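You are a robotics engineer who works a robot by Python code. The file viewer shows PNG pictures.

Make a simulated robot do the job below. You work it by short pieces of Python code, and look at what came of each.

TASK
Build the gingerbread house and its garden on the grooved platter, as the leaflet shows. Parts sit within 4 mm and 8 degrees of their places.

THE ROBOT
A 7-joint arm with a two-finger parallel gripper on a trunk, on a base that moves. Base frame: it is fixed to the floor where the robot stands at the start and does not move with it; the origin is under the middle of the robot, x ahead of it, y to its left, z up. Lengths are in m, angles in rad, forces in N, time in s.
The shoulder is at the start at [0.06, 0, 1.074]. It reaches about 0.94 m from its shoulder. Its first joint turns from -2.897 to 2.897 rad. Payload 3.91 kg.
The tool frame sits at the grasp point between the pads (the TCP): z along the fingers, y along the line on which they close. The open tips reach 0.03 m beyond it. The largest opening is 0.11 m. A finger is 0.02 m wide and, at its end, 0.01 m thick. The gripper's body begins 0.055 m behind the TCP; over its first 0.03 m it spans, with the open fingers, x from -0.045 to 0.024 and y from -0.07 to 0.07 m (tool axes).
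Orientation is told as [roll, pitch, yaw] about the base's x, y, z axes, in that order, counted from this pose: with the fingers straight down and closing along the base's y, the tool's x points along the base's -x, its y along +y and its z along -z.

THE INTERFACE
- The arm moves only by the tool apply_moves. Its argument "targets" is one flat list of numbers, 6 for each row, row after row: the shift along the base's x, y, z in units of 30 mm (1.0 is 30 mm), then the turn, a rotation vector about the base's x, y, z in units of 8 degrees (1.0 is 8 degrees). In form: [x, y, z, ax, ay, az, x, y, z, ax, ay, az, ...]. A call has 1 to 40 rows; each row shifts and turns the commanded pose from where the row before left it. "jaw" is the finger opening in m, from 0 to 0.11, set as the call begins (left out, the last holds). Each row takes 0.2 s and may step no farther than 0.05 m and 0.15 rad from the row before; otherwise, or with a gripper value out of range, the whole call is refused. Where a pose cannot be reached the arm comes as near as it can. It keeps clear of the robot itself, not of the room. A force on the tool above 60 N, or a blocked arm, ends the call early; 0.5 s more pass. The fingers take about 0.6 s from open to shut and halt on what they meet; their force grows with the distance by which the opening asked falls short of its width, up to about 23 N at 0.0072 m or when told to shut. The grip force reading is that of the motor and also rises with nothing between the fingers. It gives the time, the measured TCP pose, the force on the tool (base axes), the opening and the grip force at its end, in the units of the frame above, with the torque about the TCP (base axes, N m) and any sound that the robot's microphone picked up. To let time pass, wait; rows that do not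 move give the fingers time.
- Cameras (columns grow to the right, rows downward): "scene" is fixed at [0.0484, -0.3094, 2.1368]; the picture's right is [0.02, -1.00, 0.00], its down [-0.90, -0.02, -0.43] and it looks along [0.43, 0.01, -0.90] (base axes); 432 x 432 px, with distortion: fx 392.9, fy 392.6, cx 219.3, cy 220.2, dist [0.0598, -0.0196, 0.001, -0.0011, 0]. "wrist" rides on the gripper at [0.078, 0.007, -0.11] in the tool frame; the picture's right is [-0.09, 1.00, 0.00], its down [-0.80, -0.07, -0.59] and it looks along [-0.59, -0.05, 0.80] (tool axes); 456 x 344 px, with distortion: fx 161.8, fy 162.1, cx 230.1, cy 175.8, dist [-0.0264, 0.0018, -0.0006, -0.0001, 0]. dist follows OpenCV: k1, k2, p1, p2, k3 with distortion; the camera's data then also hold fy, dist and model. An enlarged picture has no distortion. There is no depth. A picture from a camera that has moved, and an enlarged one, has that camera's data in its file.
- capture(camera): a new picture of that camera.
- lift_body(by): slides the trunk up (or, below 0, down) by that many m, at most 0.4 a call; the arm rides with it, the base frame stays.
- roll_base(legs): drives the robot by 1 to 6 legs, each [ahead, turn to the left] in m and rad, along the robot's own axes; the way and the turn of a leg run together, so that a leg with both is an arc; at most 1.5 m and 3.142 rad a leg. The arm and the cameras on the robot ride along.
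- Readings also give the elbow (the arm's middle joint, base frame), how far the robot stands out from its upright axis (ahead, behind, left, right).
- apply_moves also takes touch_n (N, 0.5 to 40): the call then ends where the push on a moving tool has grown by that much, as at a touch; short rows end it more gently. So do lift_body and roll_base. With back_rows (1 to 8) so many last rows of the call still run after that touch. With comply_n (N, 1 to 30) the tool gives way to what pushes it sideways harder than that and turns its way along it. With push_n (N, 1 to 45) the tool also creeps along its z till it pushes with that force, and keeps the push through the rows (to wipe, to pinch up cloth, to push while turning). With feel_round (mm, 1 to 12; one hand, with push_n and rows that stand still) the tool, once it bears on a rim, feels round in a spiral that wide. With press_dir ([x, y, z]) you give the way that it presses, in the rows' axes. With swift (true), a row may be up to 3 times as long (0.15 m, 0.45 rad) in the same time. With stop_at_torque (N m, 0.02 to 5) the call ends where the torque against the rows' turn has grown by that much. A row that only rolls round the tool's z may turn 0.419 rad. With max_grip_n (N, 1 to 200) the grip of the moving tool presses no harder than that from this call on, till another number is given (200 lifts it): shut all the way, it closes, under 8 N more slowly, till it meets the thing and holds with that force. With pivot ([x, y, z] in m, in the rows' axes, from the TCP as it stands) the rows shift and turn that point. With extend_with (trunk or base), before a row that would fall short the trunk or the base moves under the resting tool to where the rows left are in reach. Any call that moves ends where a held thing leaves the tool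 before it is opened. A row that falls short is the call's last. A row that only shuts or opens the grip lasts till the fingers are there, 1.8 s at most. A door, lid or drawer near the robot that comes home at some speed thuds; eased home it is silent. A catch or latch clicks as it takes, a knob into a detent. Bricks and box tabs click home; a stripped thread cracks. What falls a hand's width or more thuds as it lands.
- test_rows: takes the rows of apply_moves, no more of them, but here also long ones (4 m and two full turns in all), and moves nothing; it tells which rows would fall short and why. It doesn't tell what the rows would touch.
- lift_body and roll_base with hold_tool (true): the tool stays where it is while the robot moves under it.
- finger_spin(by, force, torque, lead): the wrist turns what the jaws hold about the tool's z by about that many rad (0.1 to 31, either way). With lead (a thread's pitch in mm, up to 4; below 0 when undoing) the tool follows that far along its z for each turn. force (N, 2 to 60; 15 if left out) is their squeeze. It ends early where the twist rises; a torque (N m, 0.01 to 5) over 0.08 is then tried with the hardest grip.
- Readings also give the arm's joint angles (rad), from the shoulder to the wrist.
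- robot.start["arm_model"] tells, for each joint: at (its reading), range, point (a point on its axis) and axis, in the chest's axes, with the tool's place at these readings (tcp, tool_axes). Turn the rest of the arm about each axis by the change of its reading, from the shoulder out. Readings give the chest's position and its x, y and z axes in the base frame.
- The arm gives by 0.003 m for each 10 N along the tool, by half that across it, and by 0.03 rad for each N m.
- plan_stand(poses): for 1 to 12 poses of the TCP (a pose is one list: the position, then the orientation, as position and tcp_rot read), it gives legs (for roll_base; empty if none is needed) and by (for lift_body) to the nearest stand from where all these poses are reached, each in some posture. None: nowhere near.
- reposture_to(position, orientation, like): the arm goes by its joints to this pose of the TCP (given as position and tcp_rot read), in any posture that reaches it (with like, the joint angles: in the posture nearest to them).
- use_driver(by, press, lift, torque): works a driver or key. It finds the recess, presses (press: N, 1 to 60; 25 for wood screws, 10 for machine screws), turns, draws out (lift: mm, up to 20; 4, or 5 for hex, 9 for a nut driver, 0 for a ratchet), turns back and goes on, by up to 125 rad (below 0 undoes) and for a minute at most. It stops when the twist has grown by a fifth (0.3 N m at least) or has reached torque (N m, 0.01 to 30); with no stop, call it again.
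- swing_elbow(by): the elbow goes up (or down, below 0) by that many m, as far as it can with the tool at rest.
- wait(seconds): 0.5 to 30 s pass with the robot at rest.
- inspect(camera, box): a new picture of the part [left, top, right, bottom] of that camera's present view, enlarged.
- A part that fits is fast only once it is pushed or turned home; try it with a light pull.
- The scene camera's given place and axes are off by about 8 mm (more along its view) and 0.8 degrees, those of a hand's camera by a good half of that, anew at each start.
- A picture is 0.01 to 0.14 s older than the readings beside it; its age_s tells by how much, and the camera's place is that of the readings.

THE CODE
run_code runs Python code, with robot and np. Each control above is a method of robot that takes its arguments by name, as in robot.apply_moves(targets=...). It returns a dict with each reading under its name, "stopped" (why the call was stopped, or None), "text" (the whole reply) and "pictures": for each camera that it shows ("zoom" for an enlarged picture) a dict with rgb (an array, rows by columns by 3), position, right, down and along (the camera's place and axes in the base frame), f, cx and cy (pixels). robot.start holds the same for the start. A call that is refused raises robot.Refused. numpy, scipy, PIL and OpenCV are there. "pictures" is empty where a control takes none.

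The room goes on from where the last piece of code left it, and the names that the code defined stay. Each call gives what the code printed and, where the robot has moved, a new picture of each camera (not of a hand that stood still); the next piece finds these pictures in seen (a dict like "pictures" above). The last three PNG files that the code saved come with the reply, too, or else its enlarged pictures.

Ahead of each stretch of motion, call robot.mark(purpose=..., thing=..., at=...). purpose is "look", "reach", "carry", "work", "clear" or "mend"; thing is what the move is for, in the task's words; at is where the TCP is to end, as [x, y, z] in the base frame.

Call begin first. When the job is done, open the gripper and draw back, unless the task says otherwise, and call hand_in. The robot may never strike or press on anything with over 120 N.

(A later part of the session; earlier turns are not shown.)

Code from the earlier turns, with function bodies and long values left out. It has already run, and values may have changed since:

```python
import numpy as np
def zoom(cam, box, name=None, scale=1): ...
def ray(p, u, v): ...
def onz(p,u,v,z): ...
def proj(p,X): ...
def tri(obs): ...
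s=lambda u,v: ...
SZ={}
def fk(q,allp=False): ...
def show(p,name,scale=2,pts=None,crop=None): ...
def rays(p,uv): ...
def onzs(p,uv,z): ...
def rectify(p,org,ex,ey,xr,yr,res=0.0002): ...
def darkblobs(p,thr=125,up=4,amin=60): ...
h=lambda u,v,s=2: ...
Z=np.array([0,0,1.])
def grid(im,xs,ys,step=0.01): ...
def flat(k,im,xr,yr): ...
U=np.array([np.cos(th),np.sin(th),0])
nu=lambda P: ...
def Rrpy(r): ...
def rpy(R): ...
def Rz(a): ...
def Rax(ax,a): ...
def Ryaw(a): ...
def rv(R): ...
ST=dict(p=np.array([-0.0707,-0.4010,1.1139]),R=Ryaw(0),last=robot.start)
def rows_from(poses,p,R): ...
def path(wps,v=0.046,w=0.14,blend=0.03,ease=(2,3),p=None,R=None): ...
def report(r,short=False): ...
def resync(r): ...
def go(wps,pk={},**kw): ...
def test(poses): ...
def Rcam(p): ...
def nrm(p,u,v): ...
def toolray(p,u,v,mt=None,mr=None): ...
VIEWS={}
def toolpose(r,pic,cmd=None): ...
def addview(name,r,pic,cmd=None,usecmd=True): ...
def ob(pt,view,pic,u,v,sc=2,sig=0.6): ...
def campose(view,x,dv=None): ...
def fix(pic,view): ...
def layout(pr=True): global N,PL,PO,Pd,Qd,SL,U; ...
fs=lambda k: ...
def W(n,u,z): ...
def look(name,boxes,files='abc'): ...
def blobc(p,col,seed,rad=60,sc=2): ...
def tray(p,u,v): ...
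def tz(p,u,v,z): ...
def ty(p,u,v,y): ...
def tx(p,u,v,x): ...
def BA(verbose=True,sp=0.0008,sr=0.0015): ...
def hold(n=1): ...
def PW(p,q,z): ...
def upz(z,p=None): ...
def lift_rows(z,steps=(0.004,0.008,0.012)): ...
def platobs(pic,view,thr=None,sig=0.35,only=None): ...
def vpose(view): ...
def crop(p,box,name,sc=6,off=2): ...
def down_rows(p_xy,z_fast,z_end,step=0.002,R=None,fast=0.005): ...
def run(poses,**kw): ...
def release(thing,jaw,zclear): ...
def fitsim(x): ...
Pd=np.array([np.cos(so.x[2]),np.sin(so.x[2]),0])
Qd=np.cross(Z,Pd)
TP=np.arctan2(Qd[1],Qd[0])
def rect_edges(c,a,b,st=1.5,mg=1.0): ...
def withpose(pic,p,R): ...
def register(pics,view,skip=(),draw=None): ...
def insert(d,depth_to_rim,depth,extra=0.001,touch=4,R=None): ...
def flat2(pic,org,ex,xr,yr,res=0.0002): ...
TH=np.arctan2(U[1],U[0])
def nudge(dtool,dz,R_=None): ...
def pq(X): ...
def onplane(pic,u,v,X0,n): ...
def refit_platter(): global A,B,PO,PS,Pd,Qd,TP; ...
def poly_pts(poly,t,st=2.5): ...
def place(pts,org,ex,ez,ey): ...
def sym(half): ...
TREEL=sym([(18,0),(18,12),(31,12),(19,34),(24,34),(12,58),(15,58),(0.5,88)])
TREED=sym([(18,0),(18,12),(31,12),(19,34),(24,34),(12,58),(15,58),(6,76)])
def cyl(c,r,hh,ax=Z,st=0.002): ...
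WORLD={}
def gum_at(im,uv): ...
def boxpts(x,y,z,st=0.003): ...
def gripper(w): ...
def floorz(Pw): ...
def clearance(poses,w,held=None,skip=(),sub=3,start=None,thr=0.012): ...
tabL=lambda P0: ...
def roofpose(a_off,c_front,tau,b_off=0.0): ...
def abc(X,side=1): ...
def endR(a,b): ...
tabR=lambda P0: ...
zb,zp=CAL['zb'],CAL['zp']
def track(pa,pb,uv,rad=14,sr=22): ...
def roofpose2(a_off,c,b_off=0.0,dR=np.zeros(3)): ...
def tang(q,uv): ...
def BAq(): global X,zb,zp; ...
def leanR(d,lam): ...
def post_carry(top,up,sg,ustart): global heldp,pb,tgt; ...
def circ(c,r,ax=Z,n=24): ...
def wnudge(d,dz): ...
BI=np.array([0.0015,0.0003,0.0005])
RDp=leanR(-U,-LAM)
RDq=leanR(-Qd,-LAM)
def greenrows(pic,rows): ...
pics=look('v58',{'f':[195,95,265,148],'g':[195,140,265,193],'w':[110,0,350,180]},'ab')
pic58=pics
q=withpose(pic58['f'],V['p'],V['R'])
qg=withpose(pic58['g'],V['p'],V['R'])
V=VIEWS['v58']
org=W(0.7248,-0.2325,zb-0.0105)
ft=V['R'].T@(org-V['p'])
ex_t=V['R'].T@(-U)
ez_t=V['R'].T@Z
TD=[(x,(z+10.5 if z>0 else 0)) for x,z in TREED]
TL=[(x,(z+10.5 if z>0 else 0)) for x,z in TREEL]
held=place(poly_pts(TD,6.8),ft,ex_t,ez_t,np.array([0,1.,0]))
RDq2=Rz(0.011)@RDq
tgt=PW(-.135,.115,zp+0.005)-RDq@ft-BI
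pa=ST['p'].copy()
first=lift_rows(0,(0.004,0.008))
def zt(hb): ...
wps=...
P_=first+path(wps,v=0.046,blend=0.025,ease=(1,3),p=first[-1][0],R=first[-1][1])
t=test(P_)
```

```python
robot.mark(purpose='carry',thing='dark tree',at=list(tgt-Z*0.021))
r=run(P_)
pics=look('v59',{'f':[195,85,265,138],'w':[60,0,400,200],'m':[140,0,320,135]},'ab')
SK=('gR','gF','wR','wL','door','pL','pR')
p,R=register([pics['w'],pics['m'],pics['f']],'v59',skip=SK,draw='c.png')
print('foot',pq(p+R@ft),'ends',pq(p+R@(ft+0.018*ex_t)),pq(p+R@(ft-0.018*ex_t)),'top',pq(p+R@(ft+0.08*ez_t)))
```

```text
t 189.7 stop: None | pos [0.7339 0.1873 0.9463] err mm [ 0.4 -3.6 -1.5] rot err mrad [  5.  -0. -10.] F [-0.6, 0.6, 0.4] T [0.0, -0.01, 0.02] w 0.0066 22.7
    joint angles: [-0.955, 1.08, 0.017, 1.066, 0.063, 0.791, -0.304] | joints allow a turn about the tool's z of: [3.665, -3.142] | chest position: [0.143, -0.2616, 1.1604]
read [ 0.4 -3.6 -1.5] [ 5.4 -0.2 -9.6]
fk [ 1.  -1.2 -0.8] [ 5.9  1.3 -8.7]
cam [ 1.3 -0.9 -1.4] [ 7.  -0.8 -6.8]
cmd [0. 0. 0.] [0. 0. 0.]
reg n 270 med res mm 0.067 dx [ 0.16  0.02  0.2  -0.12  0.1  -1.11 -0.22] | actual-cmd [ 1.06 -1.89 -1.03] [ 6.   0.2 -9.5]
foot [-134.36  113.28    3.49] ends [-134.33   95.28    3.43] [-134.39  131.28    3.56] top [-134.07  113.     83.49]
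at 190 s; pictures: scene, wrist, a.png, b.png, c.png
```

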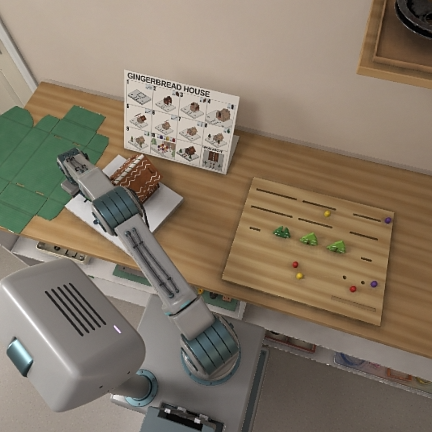

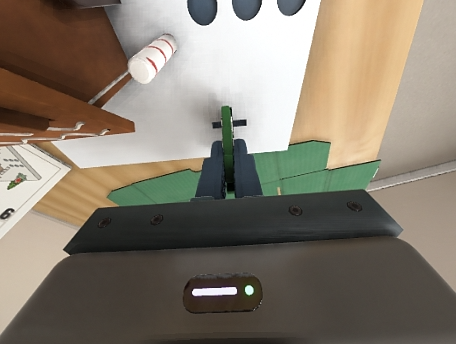

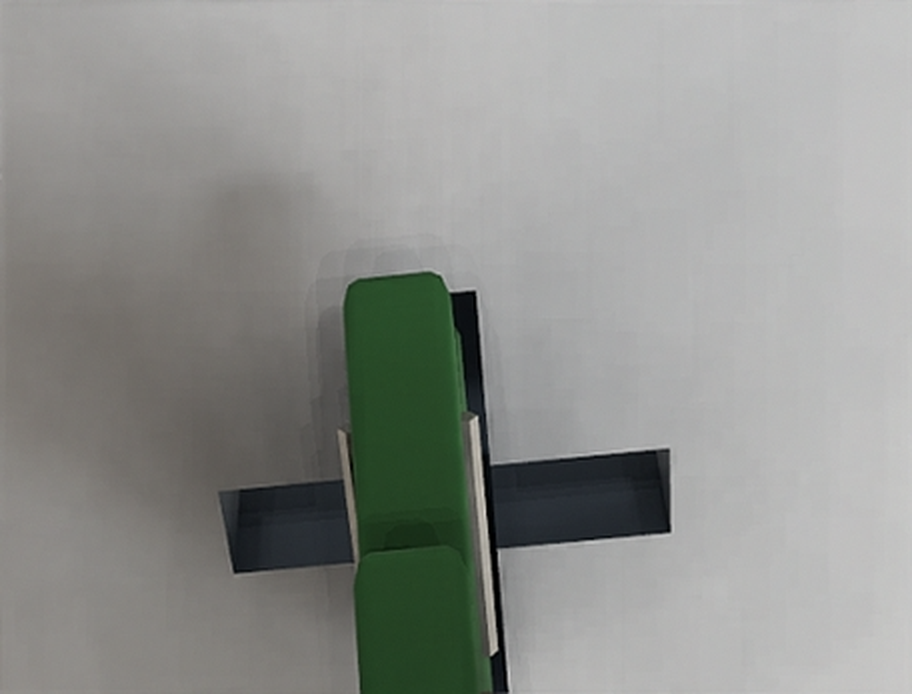

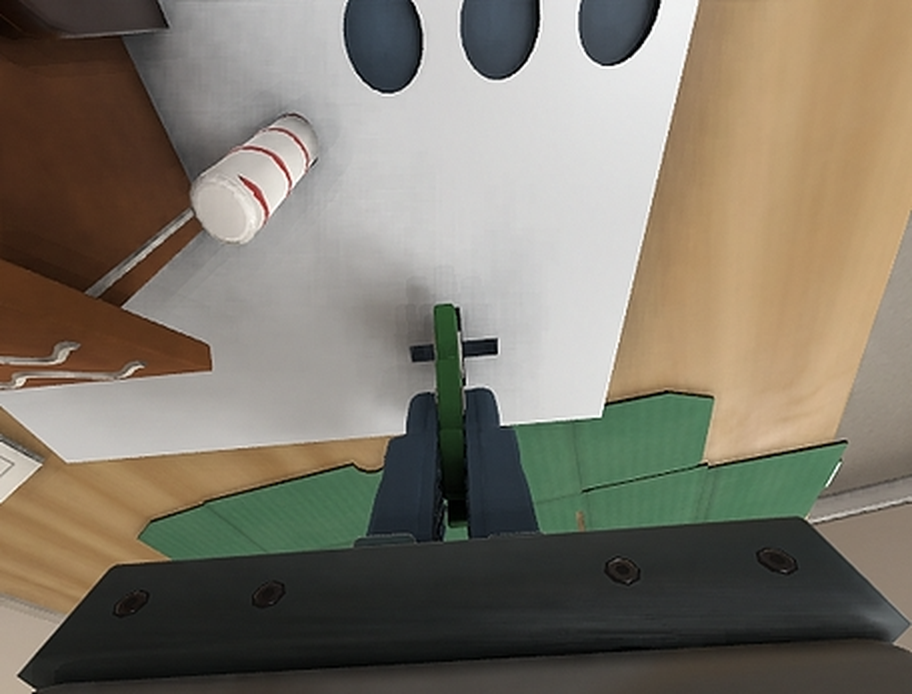

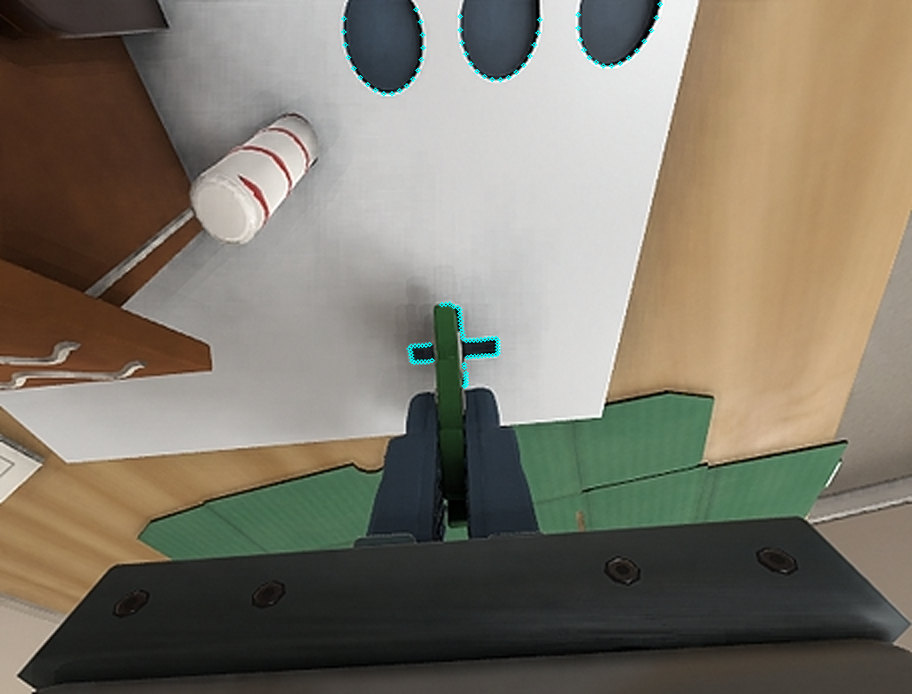

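```python
zf=zoom('wrist',[220,104,240,119],'a.png',2)
q=withpose(zf,p,R)
ey=np.array([0,1.,0])
pts=[p+R@(ft+0.018*ex_t+0.0034*ey+k*0.005*ez_t) for k in range(5)]+[p+R@(ft+(0.018-k*0.003)*ex_t+0.0034*ey) for k in range(1,5)]+[PW(-.139,.115-.0187,zp)]
show(zf,'b.png',2,proj(q,np.array(pts)))
print(proj(q,np.array(pts))*2)
```

```text
[[460.2039 230.7937]
 [464.4586 304.0073]
 [468.8991 380.4186]
 [473.5379 460.2418]
 [478.3886 543.7107]
 [467.9594 317.2599]
 [475.4981 401.3084]
 [482.8288 483.0393]
 [489.9602 562.5472]
 [496.8948 207.6878]]
at 190 s; pictures: a.png, b.png
```

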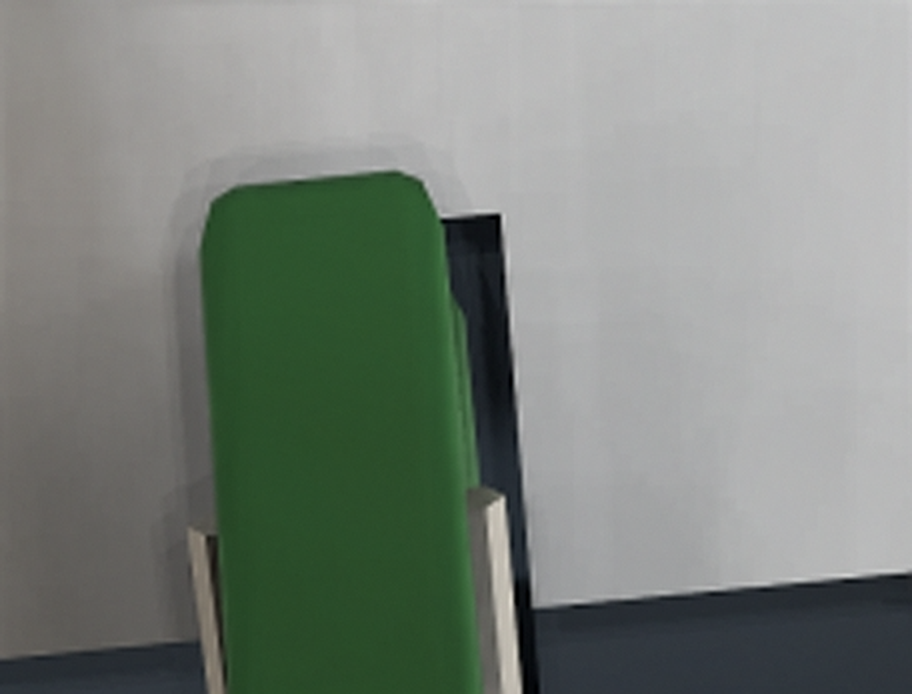

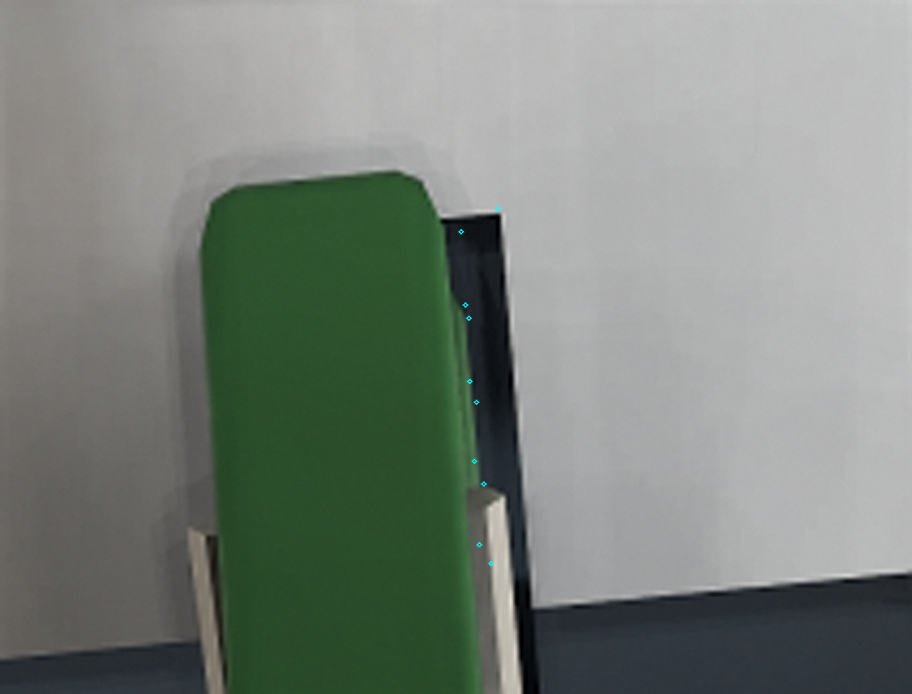

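```python
r=wnudge(-0.0005*Pd+0.0014*Qd,0.0015)
def treecheck(name,files='a'):
    pics=look(name,{'f':[195,85,265,138],'w':[60,0,400,200],'m':[140,0,320,135]},files)
    p,R=register([pics['w'],pics['m'],pics['f']],name,skip=SK)
    print('foot',pq(p+R@ft),'ends',pq(p+R@(ft+0.018*ex_t)),pq(p+R@(ft-0.018*ex_t)),'top',pq(p+R@(ft+0.08*ez_t)))
    return pics,p,R
pics,p,R=treecheck('v60')
```

```text
t 190.3 stop: None | pos [0.7343 0.1912 0.9452] err mm [ 0.4 -1.1 -1.1] rot err mrad [ 4.  2. -9.] F [-0.2, -0.1, 0.0] T [0.04, 0.03, -0.01] w 0.0066 23.3
    joint angles: [-0.956, 1.086, 0.016, 1.059, 0.063, 0.792, -0.302] | joints allow a turn about the tool's z of: [3.665, -3.142] | chest position: [0.143, -0.2623, 1.1598]
read [ 0.4 -1.1 -1.1] [ 4.3  1.8 -9.4]
fk [ 1.3 -2.5 -1.7] [  5.4   1.1 -10.1]
cam [ 1.4 -3.3 -1.6] [ 6.4  1.6 -8.3]
cmd [0. 0. 0.] [0. 0. 0.]
reg n 282 med res mm 0.081 dx [-0.49  0.11  0.92  0.07 -0.1   0.37 -0.27] | actual-cmd [ 0.53 -2.2  -0.55] [ 5.5  1.4 -8.9]
foot [-135.16  114.04    2.46] ends [-135.13   96.04    2.42] [-135.2   132.04    2.51] top [-134.82  113.85   82.46]
at 190 s; pictures: scene, wrist, a.png
```

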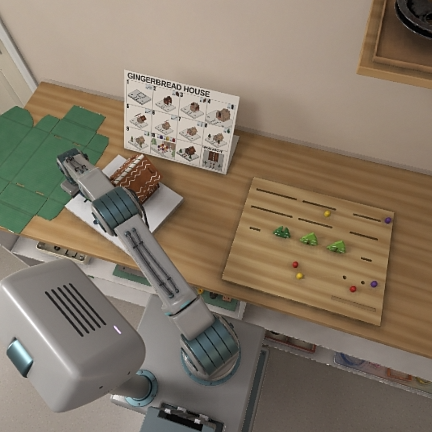

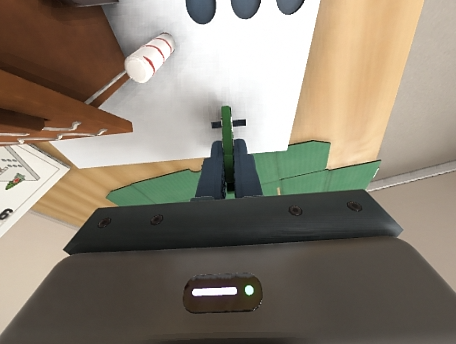

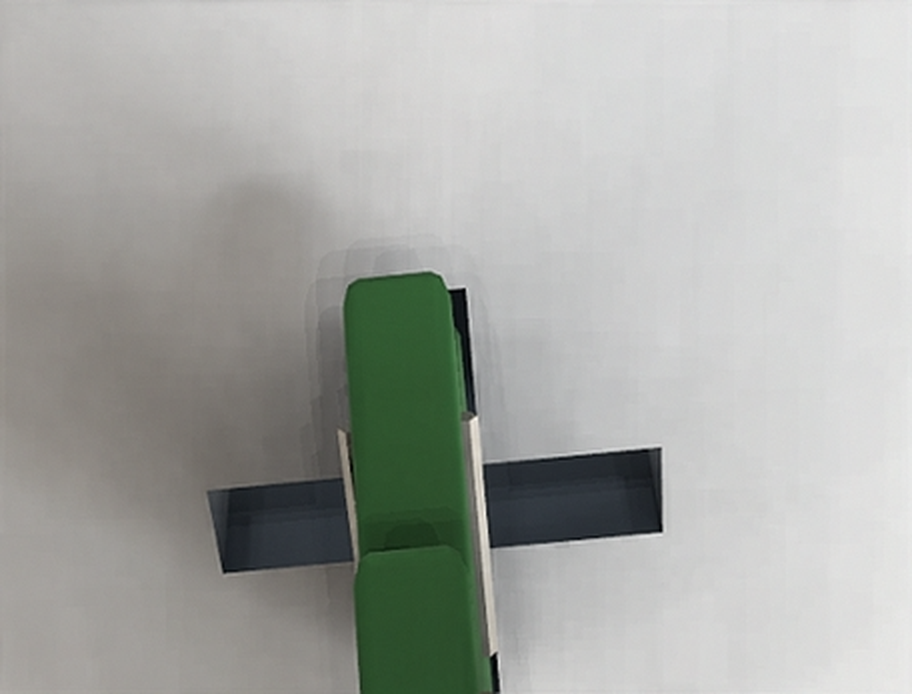

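```python
r=insert(0.0001*Pd+0.0006*Qd,0.0025,0.016,extra=0.0015,touch=4)
pics,p,R=treecheck('v61')
```

```text
t 192.3 stop: None | pos [0.7351 0.1911 0.9267] err mm [ 0.7 -1.7  0.4] rot err mrad [-1.  4. -8.] F [-1.4, -1.7, 0.0] T [-0.06, 0.0, -0.02] w 0.0066 23.6
    joint angles: [-0.96, 1.119, 0.016, 1.045, 0.059, 0.778, -0.298] | joints allow a turn about the tool's z of: [3.665, -3.142] | chest position: [0.1429, -0.2625, 1.1598]
read [ 0.7 -1.7  0.4] [-1.2  4.4 -7.6]
fk [-0.3 -1.3  0.5] [ 0.1  3.2 -8.9]
cam [ 0.  -1.1  2.5] [ 2.   0.9 -9.1]
cmd [0. 0. 0.] [0. 0. 0.]
reg n 238 med res mm 0.095 dx [-0.14 -0.2   0.65  0.19  0.09 -1.35 -0.23] | actual-cmd [ 0.01 -1.56  1.79] [ 0.5  2.9 -9.9]
foot [-135.75  114.54  -15.22] ends [-135.73   96.54  -15.17] [-135.77  132.54  -15.26] top [-135.53  114.74   64.78]
at 192 s; pictures: scene, wrist, a.png
```

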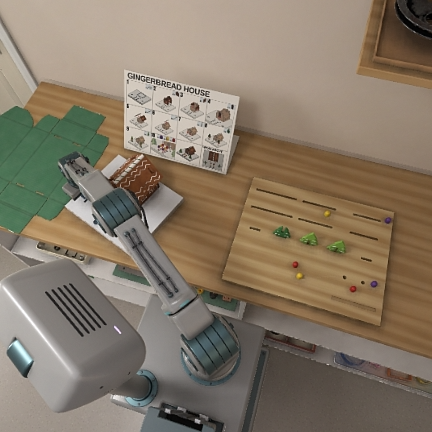

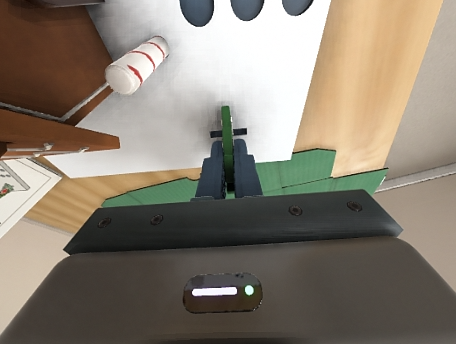

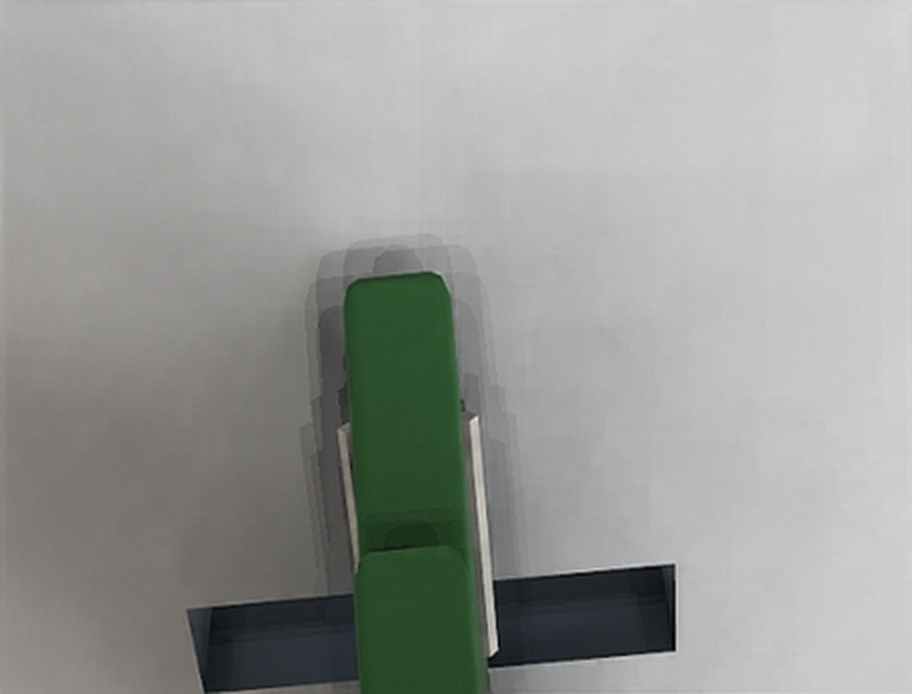

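```python
r=run([(ST['p']-Z*0.0012+0.0002*Pd,ST['R']),(ST['p']-Z*0.0025+0.0003*Pd,ST['R'])],touch_n=3)
pics,p,R=treecheck('v62','')
```

```text
t 193.4 stop: stopped in row 2: the force on the tool changed by as much as was asked; the commanded pose now lies on the row's line, as far along as the tool got | pos [0.7351 0.1911 0.9265] err mm [ 0.7 -1.7  0.4] rot err mrad [ 0.  3. -8.] F [0.5, -0.2, 1.0] T [-0.04, 0.0, -0.04] w 0.0066 22.9
read [ 0.7 -1.7  0.4] [ 0.5  3.2 -7.6]
fk [ 0.8 -2.2  0.7] [  0.7   2.4 -11. ]
cam [ 0.  -1.2  2.5] [ 2.7  0.5 -9. ]
cmd [0. 0. 0.] [0. 0. 0.]
reg n 226 med res mm 0.095 dx [-0.55  0.1  -0.14  0.11  0.22 -0.73 -0.19] | actual-cmd [-0.05 -1.57  1.06] [ 1.4  2.3 -9.9]
foot [-135.75  114.57  -16.13] ends [-135.73   96.57  -16.11] [-135.77  132.57  -16.16] top [-135.54  114.69   63.87]
at 193 s; pictures: scene, wrist, 432_zoom.png, 433_zoom.png, 434_zoom.png
```

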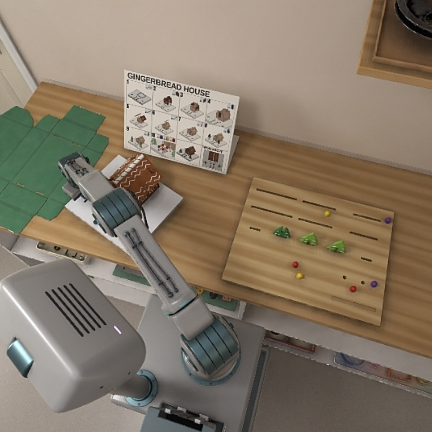

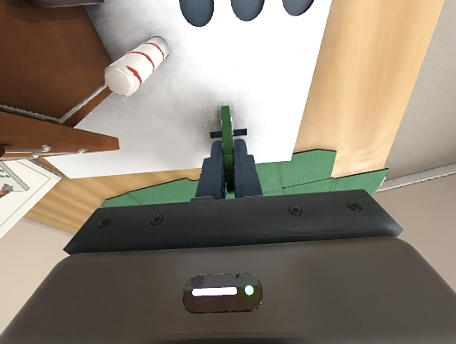

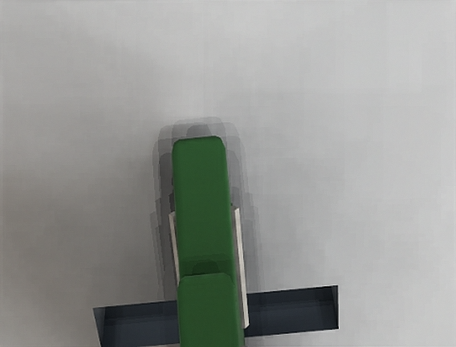

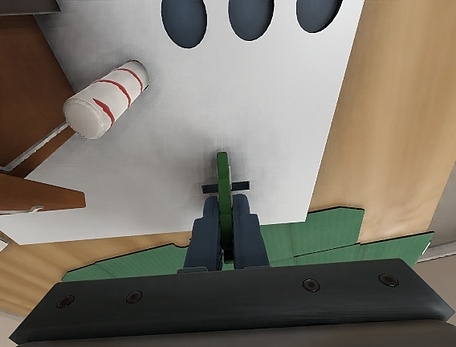

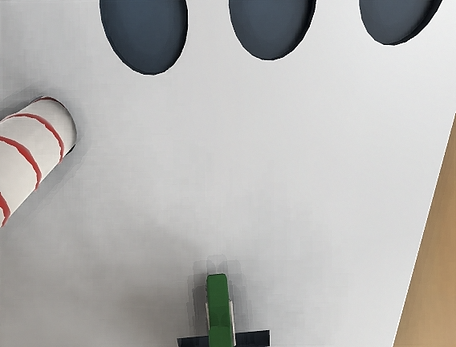

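```python
WORLD['DL']=place(poly_pts(TD,6.8),PW(-.1355,.1147,zp-0.016),Qd,Z,Pd)
cD2=W(0.7243,-0.327,zb+0.042); gD2=cD2-RDp[:,2]*0.016
pa,Ra=ST['p'].copy(),ST['R'].copy()
pu=pa-Ra[:,2]*0.072
hov=gD2-RDp[:,2]*0.06
wps=[(pu,Ra),(PW(-.172,0.04,1.01),Ra),(PW(-.172,-0.08,1.01),Rz(0.1)@Ra),(W(0.69,-0.20,1.015),RDp),(hov-RDp[:,2]*0.022,RDp),(hov,RDp)]
P_=path(wps,v=0.046,blend=0.02)
b=clearance(P_,0.026)
t=test(P_); print(t['text'][:300])
assert min(v[0] for k,v in b.items())>0.007 and 'every row is in reach' in t['text']
release('dark tree',0.026,pu[2])
robot.mark(purpose='reach',thing='dark tree',at=list(gD2))
r=run(P_)
pics=look('v63',{'f':[185,90,275,158]},'a')
V=VIEWS['v63']; q=withpose(pics['f'],V['p'],V['R'])
pts=[W(0.7246+y/1000,-0.3275+x/1000,zb+z/1000) for x,z in TREED for y in (-3.4,3.4)]
show(pics['f'],'a.png',2,proj(q,np.array(pts)))
print('tree top in tool',V['R'].T@(W(0.7246,-0.3275,zb+0.076)-V['p']))
SZ['DL']=zoom('scene',[66,166,114,214],'c.png',2)
```

```text
rows 22 | clearance mm (row): fing-DL 8.3 (2), fing-D2 14.5 (21)
every row is in reach
every row is in reach
t 193.9 stop: None | pos [0.7336 0.1927 0.9265] err mm [-0.8 -0.1  0.4] rot err mrad [ 0.  3. -8.] F [-0.5, -0.6, 0.3] T [-0.06, 0.02, 0.01] w 0.0256 0.1
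    mean force: [-0.2, -0.85, 0.24] | joint angles: [-0.96, 1.121, 0.016, 1.042, 0.059, 0.778, -0.298] | joints allow a turn about the tool's z of: [3.665, -3.142] | chest position: [0.1429, -0.2625, 1.1598]
t 198.7 stop: None | pos [ 0.6093 -0.5199  0.9811] err mm [-1.  -0.7 -0.4] rot err mrad [-2. -1. -9.] F [-0.9, -0.5, 0.1] T [0.0, 0.02, -0.01] w 0.0256 0.0
    joint angles: [0.56, 0.646, 0.26, 1.888, 0.066, 0.695, -1.958] | joints allow a turn about the tool's z of: [5.76, -1.92] | chest position: [0.1429, -0.2628, 1.1596]
read [-1.  -0.7 -0.4] [-1.6 -0.6 -9.1]
fk [ 0.4 -2.2  0.3] [ 0.2  0.5 -8.9]
cam [ 1.4 -1.4  0.9] [ 1.2 -0.9 -8. ]
cmd [0. 0. 0.] [0. 0. 0.]
tree top in tool [-0.0078  0.0005  0.0432]
at 199 s; pictures: scene, wrist, a.png, c.png
```

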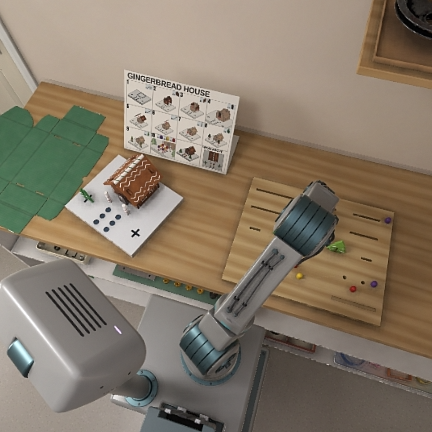

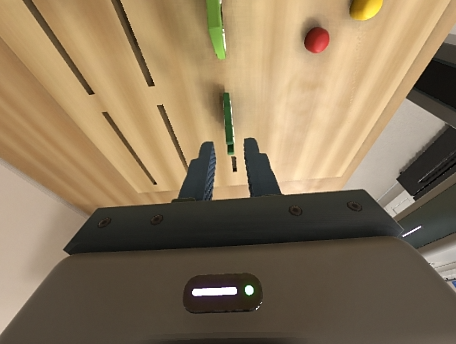

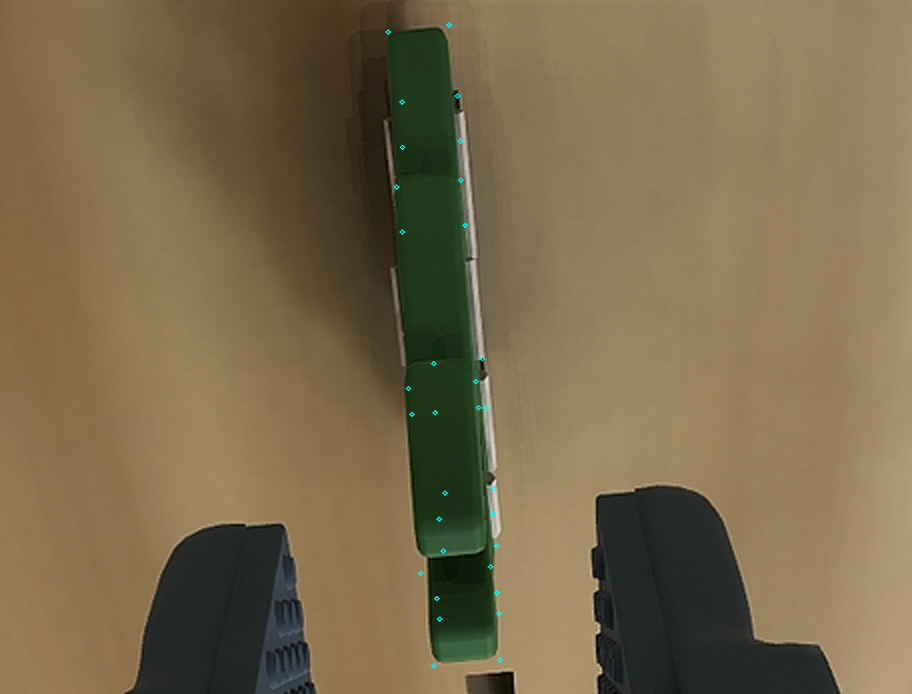

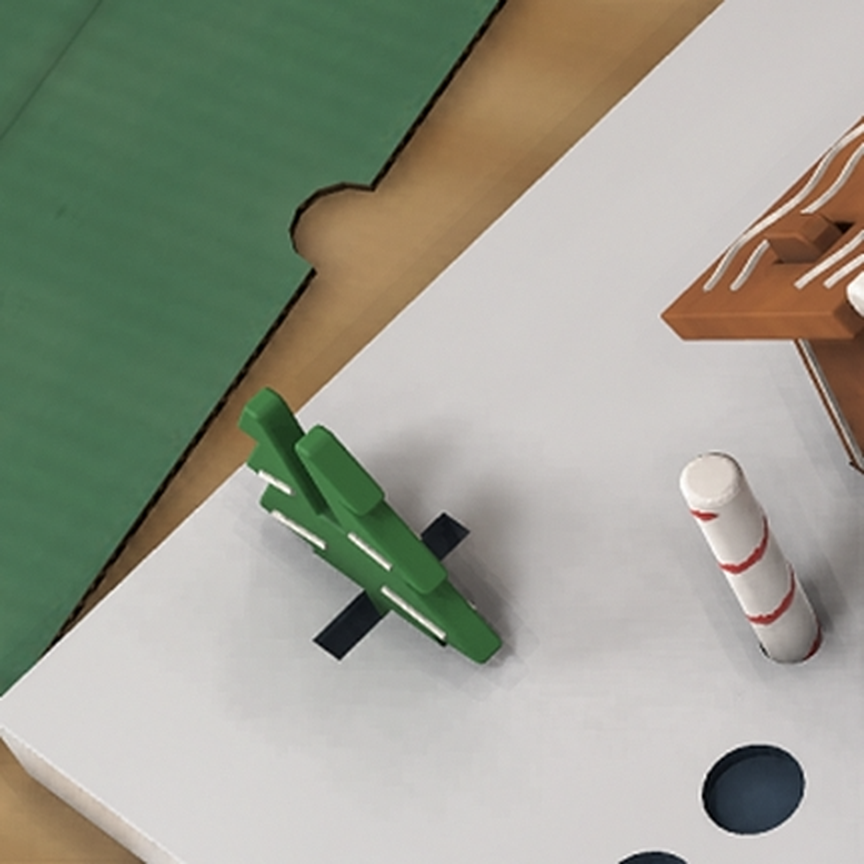

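```python
r=run(path([(gD2,RDp)],v=0.03,ease=(1,2)))
r=run(hold(1),jaw=0.0)
pics=look('v64',{'f':[195,95,265,148],'e':[220,104,240,119]},'ab')
pic64=pics
```

```text
t 200.0 stop: None | pos [ 0.6144 -0.5082  0.9227] err mm [ 0.8 -1.  -0.1] rot err mrad [-2. -1. -9.] F [-0.8, 0.3, 0.4] T [0.0, 0.01, 0.01] w 0.0256 0.1
    joint angles: [0.527, 0.761, 0.251, 1.902, 0.047, 0.562, -1.939] | joints allow a turn about the tool's z of: [5.76, -1.92] | chest position: [0.1428, -0.2627, 1.1596]
t 200.5 stop: None | pos [ 0.6143 -0.5082  0.9228] err mm [ 0.7 -1.   0. ] rot err mrad [-2. -1. -9.] F [0.3, 0.0, -0.1] T [0.0, 0.01, -0.04] w 0.0067 23.1
    mean force: [-0.47, 0.03, 0.86] | joint angles: [0.527, 0.761, 0.251, 1.902, 0.047, 0.562, -1.939] | joints allow a turn about the tool's z of: [5.76, -1.92] | chest position: [0.1429, -0.2628, 1.1596]
read [ 0.7 -1.   0. ] [-1.6 -0.6 -9.1]
fk [ 1.1 -0.9  0.3] [-1.5 -0.2 -8.9]
cam [ 1.  -1.   0.5] [ 1.4  2.  -8.7]
cmd [0. 0. 0.] [0. 0. 0.]
at 201 s; pictures: scene, wrist, a.png, b.png
```

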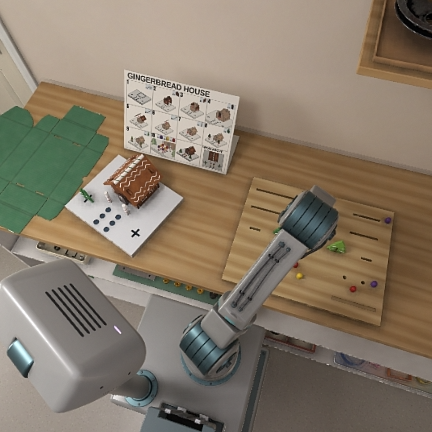

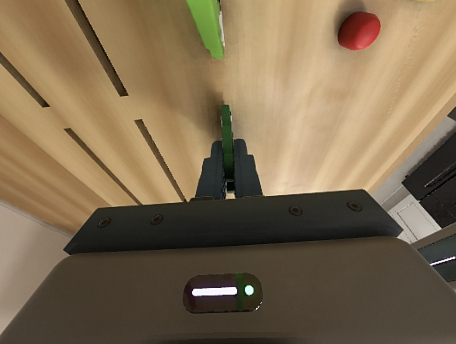

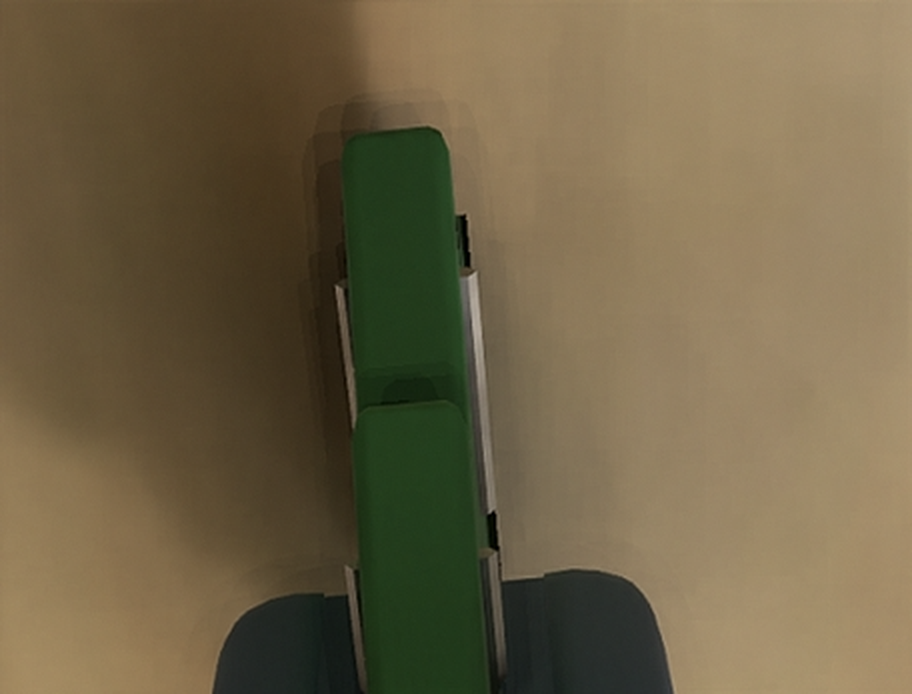

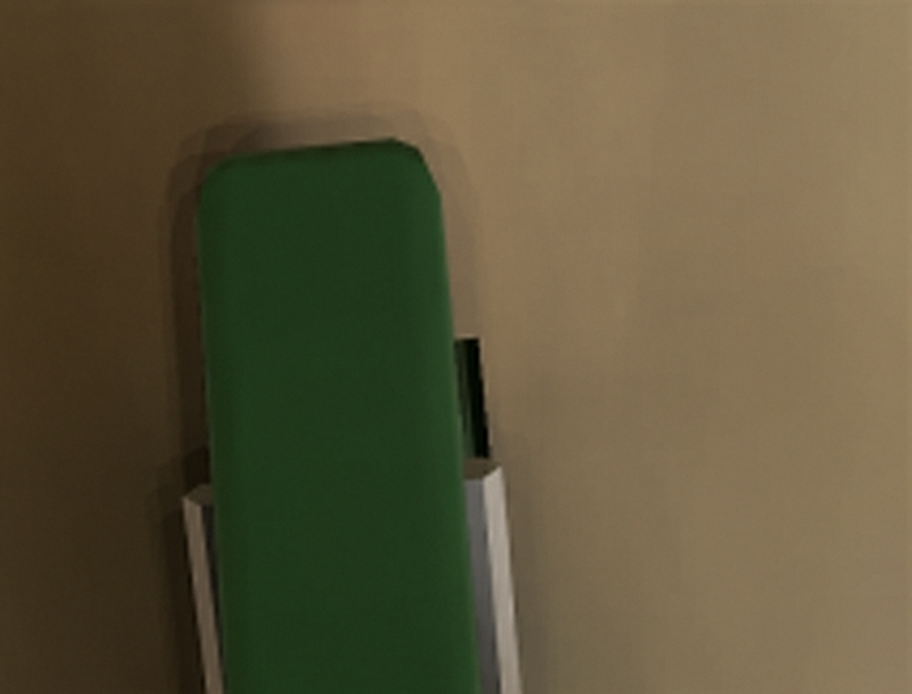

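```python
V=VIEWS['v64']; q=withpose(pic64['f'],V['p'],V['R'])
X=onz(q,*h(467,214),zb); print(nu(X))
org=X+U*0.0187-Z*0.0105; ft=V['R'].T@(org-V['p']); ft[1]=0.0002
ex_t=V['R'].T@(-U); ez_t=V['R'].T@Z; ex_t[1]=0; ez_t[1]=0
print(ft,ex_t,ez_t)
held=place(poly_pts(TD,6.8),ft,ex_t,ez_t,np.array([0,1.,0]))
WORLD.pop('D2',None)
tgt=PW(-.135,-.115,zp+0.005)-RDq@ft-np.array([0.001,-0.001,0])
pa=ST['p'].copy(); first=lift_rows(0,(0.004,0.008))
wps=[(upz(pa[2]+0.05,pa),RDp),(W(0.69,-0.15,zt(0.055)),RDp),(tgt+Z*0.04,RDq2),(tgt,RDq2)]
P_=first+path(wps,v=0.046,blend=0.025,ease=(1,3),p=first[-1][0],R=first[-1][1])
b=clearance(P_[2:],0.0066,held=held,start=P_[1])
t=test(P_); print(t['text'][:400])
assert min(v[0] for k,v in b.items())>0.004 and 'every row is in reach' in t['text']
robot.mark(purpose='carry',thing='dark tree',at=list(tgt-Z*0.021))
r=run(P_)
pics,p,R=treecheck('v65','ab')
```

```text
[ 0.7212 -0.3467  0.8651]
[0.0112 0.0002 0.0676] [ 0.9782  0.     -0.2073] [-0.2073  0.     -0.9783]
rows 15 | clearance mm (row): held-floor 5.0 (14)
every row is in reach
every row is in reach
t 204.4 stop: None | pos [0.6024 0.0042 0.9481] err mm [-0.6 -0.  -0.3] rot err mrad [-0. -3. -7.] F [-0.7, -0.4, -0.1] T [-0.02, -0.02, 0.01] w 0.0065 23.6
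    joint angles: [-0.792, 0.639, 0.059, 2.025, 0.147, 0.284, -0.529] | joints allow a turn about the tool's z of: [4.363, -3.665] | chest position: [0.1429, -0.2625, 1.1598]
read [-0.6 -0.  -0.3] [-0.4 -3.3 -6.9]
fk [ 0.9 -0.6  0.3] [-1.1 -4.6 -7.5]
cam [ 1.  -0.4  0.7] [ 0.6 -3.3 -8.3]
cmd [0. 0. 0.] [0. 0. 0.]
reg n 249 med res mm 0.104 dx [-0.27 -0.08  1.05  0.09  0.11 -0.36 -0.21] | actual-cmd [ 0.16 -0.39  1.28] [-0.2 -3.6 -7.9]
foot [-135.84 -114.85    6.28] ends [-135.78 -132.85    6.24] [-135.89  -96.85    6.33] top [-136.08 -115.05   86.28]
at 204 s; pictures: scene, wrist, a.png, b.png
```

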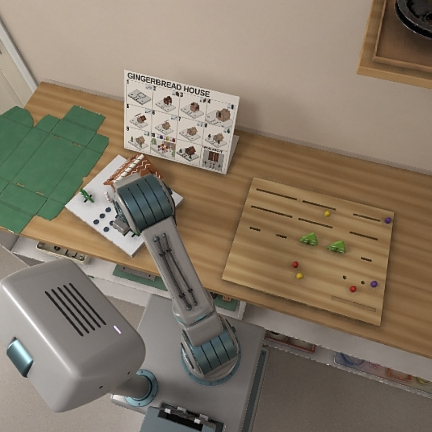

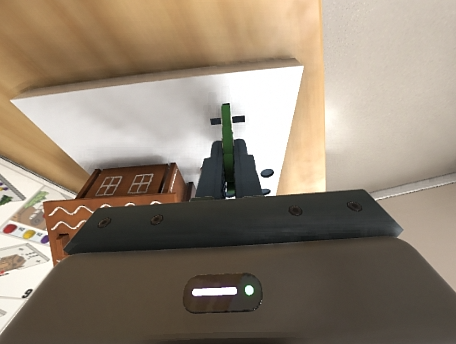

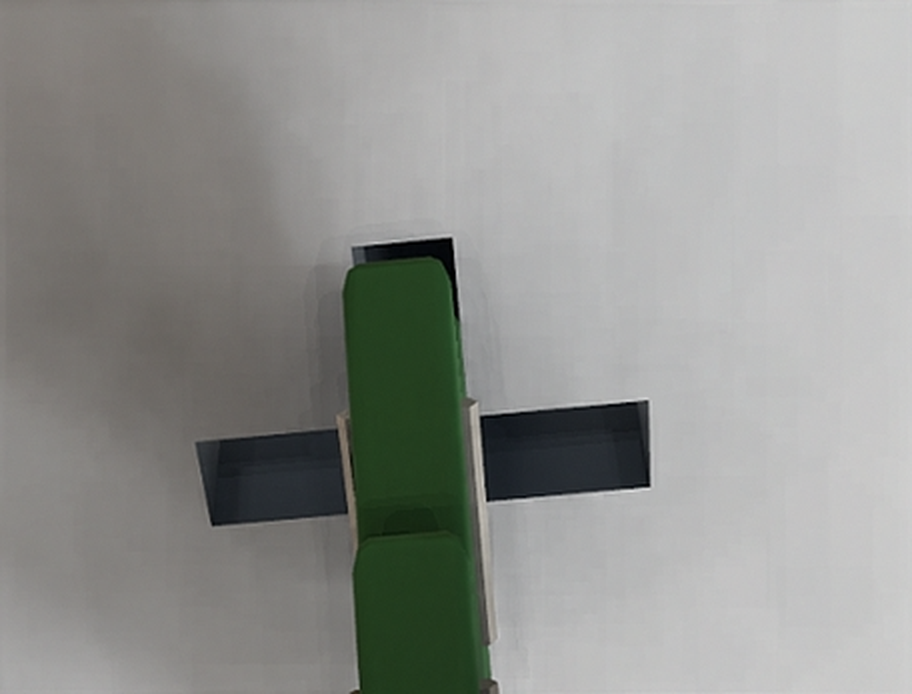

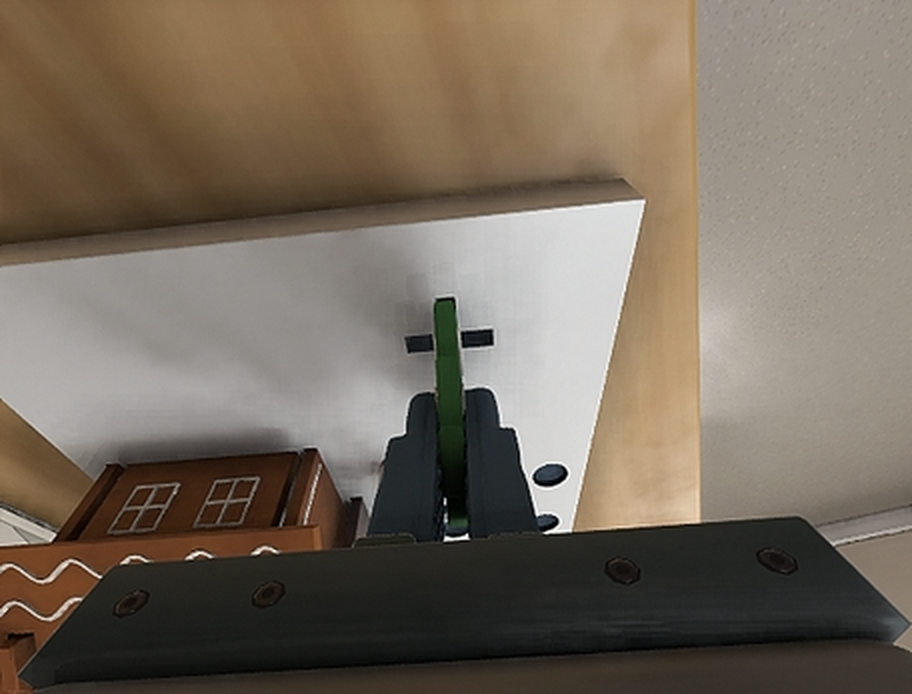

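```python
r=wnudge(0.0007*Pd-0.0001*Qd,0.0035)
pics,p,R=treecheck('v66','a')
```

```text
t 205.1 stop: None | pos [0.6044 0.0023 0.9465] err mm [ 0.8 -1.4  1.6] rot err mrad [-0. -3. -7.] F [-0.2, 0.2, 0.5] T [-0.03, 0.01, 0.0] w 0.0065 23.3
    joint angles: [-0.787, 0.646, 0.061, 2.021, 0.147, 0.281, -0.532] | joints allow a turn about the tool's z of: [4.363, -3.665] | chest position: [0.1431, -0.2625, 1.1598]
read [ 0.8 -1.4  1.6] [-0.4 -3.3 -6.9]
fk [ 2.3 -0.7  1.4] [-0.5 -4.3 -8.6]
cam [ 1.1 -0.8  1.1] [ 0.3 -5.5 -6.5]
cmd [0. 0. 0.] [0. 0. 0.]
reg n 221 med res mm 0.089 dx [-0.63  0.22  0.59 -0.1   0.36 -0.17 -0.2 ] | actual-cmd [ 0.8  -0.76  1.95] [-0.3 -4.  -7.5]
foot [-134.37 -114.88    3.46] ends [-134.31 -132.88    3.41] [-134.44  -96.88    3.51] top [-134.65 -115.1    83.46]
at 205 s; pictures: scene, wrist, a.png
```

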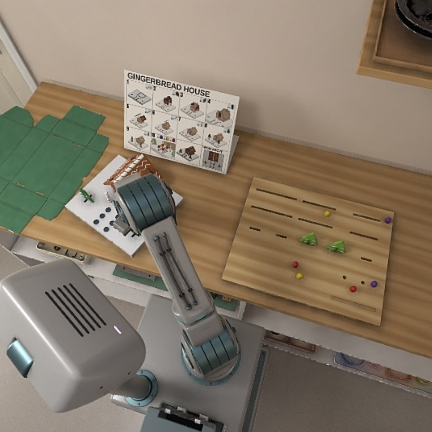

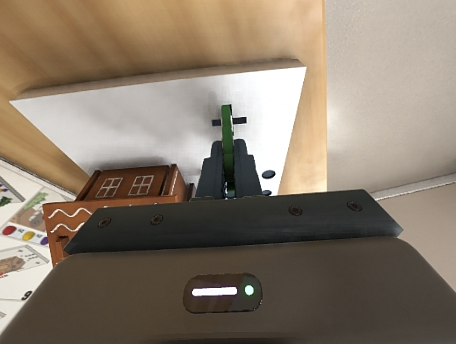

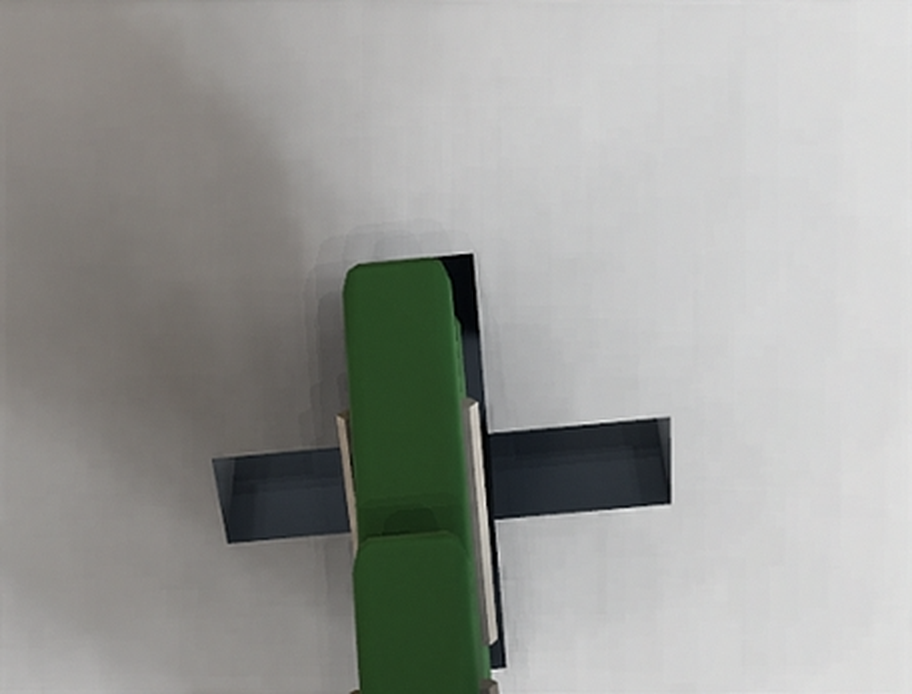

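```python
r=insert(-0.0004*Pd,0.0035,0.016,extra=0.002,touch=4)
pics,p,R=treecheck('v67','a')
```

```text
t 207.5 stop: stopped in row 10: the force on the tool changed by as much as was asked; the commanded pose now lies on the row's line, as far along as the tool got | pos [0.6041 0.0041 0.9273] err mm [0.9 0.1 1.6] rot err mrad [-0. -3. -7.] F [-0.4, 0.5, 0.9] T [0.02, 0.0, 0.0] w 0.0065 23.0
read [0.9 0.1 1.6] [-0.4 -3.3 -6.9]
fk [ 0.7 -0.6  1.4] [-1.2 -3.8 -6.5]
cam [ 1.2 -1.5  1.4] [ 0.7 -2.8 -6.2]
cmd [0. 0. 0.] [0. 0. 0.]
reg n 161 med res mm 0.199 dx [-0.88 -0.38  0.07 -0.07 -0.23 -3.72 -0.22] | actual-cmd [ 0.01 -1.    1.51] [ -0.4  -3.5 -10.3]
foot [-135.3  -115.55  -16.19] ends [-135.28 -133.55  -16.23] [-135.31  -97.55  -16.14] top [-135.55 -115.74   63.81]
at 208 s; pictures: scene, wrist, a.png
```

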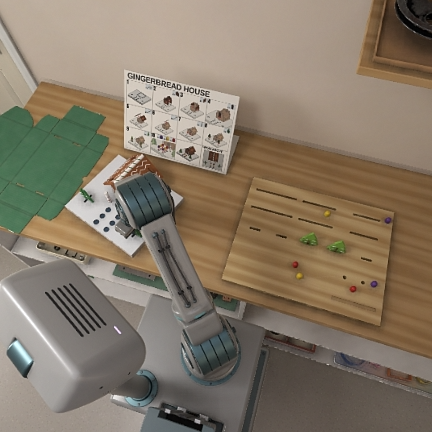

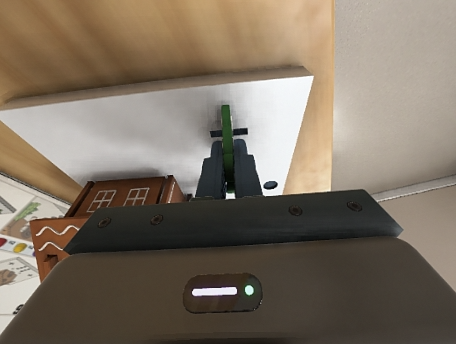

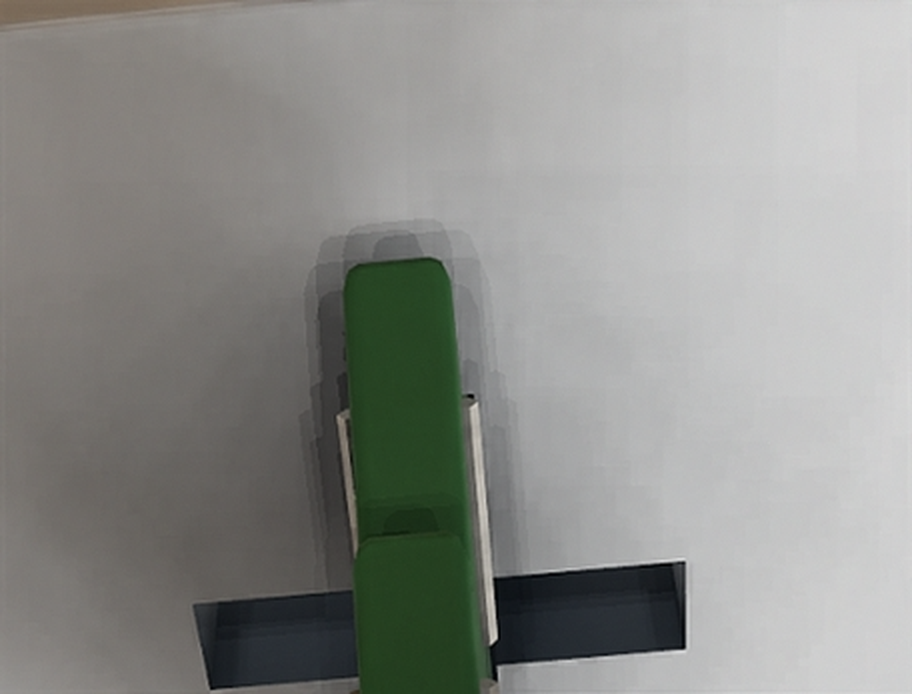

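```python
WORLD['DR']=place(poly_pts(TD,6.8),PW(-.1353,-.1153,zp-0.016),Qd,Z,Pd)
RLp=Ryaw(TH); RLq=Ryaw(TP+np.pi/2); RLq2=Rz(0.010)@RLq
print(RLq[:,0],Pd)
gL1=W(0.7245,-0.4225+0.018,zb+0.015+0.0303)
ftn=np.array([0.018,0.0002,0.015+0.0303+0.0105])
heldn=place(poly_pts(TL,6.8),ftn,np.array([1.,0,0]),np.array([0,0,-1.]),np.array([0,1.,0]))
for s_ in (1,-1):
    seat=PW(-.135,s_*.115,zp-0.016)-RLq@ftn
    t=robot.test_rows(targets=rows_from([(upz(1.03),ST['R']),(seat+Z*0.11,RLq2),(seat+Z*0.05,RLq2),(seat,RLq2)],ST['p'],ST['R'])); print(t['text'][:500])
    clearance([(seat+Z*0.05,RLq),(seat,RLq)],0.026,start=(seat+Z*0.11,RLq),sub=8)
pa,Ra=ST['p'].copy(),ST['R'].copy()
pu=pa-Ra[:,2]*0.072
hov=gL1+Z*0.06+U*0.008
wps=[(pu,Ra),(W(0.70,-0.15,1.005),RLp),(hov+U*0.04+Z*0.02,RLp),(hov,RLp)]
P_=path(wps,v=0.046,blend=0.02)
b=clearance(P_,0.026)
t=test(P_); print(t['text'][:300])
zoom('scene',[296,222,352,262],'a.png',2);
```

```text
[ 0.8205 -0.5717  0.    ] [ 0.8205 -0.5717  0.    ]
every row is in reach
rows 2 | clearance mm (row): fing-DL 3.6 (1), fing-floor 9.8 (1)
every row is in reach
rows 2 | clearance mm (row): fing-DR 3.8 (1), fing-floor 9.8 (1)
rows 17 | clearance mm (row): fing-DR 7.9 (2), fing-L1 12.1 (16)
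every row is in reach
every row is in reach
at 208 s; pictures: scene, wrist, a.png
```

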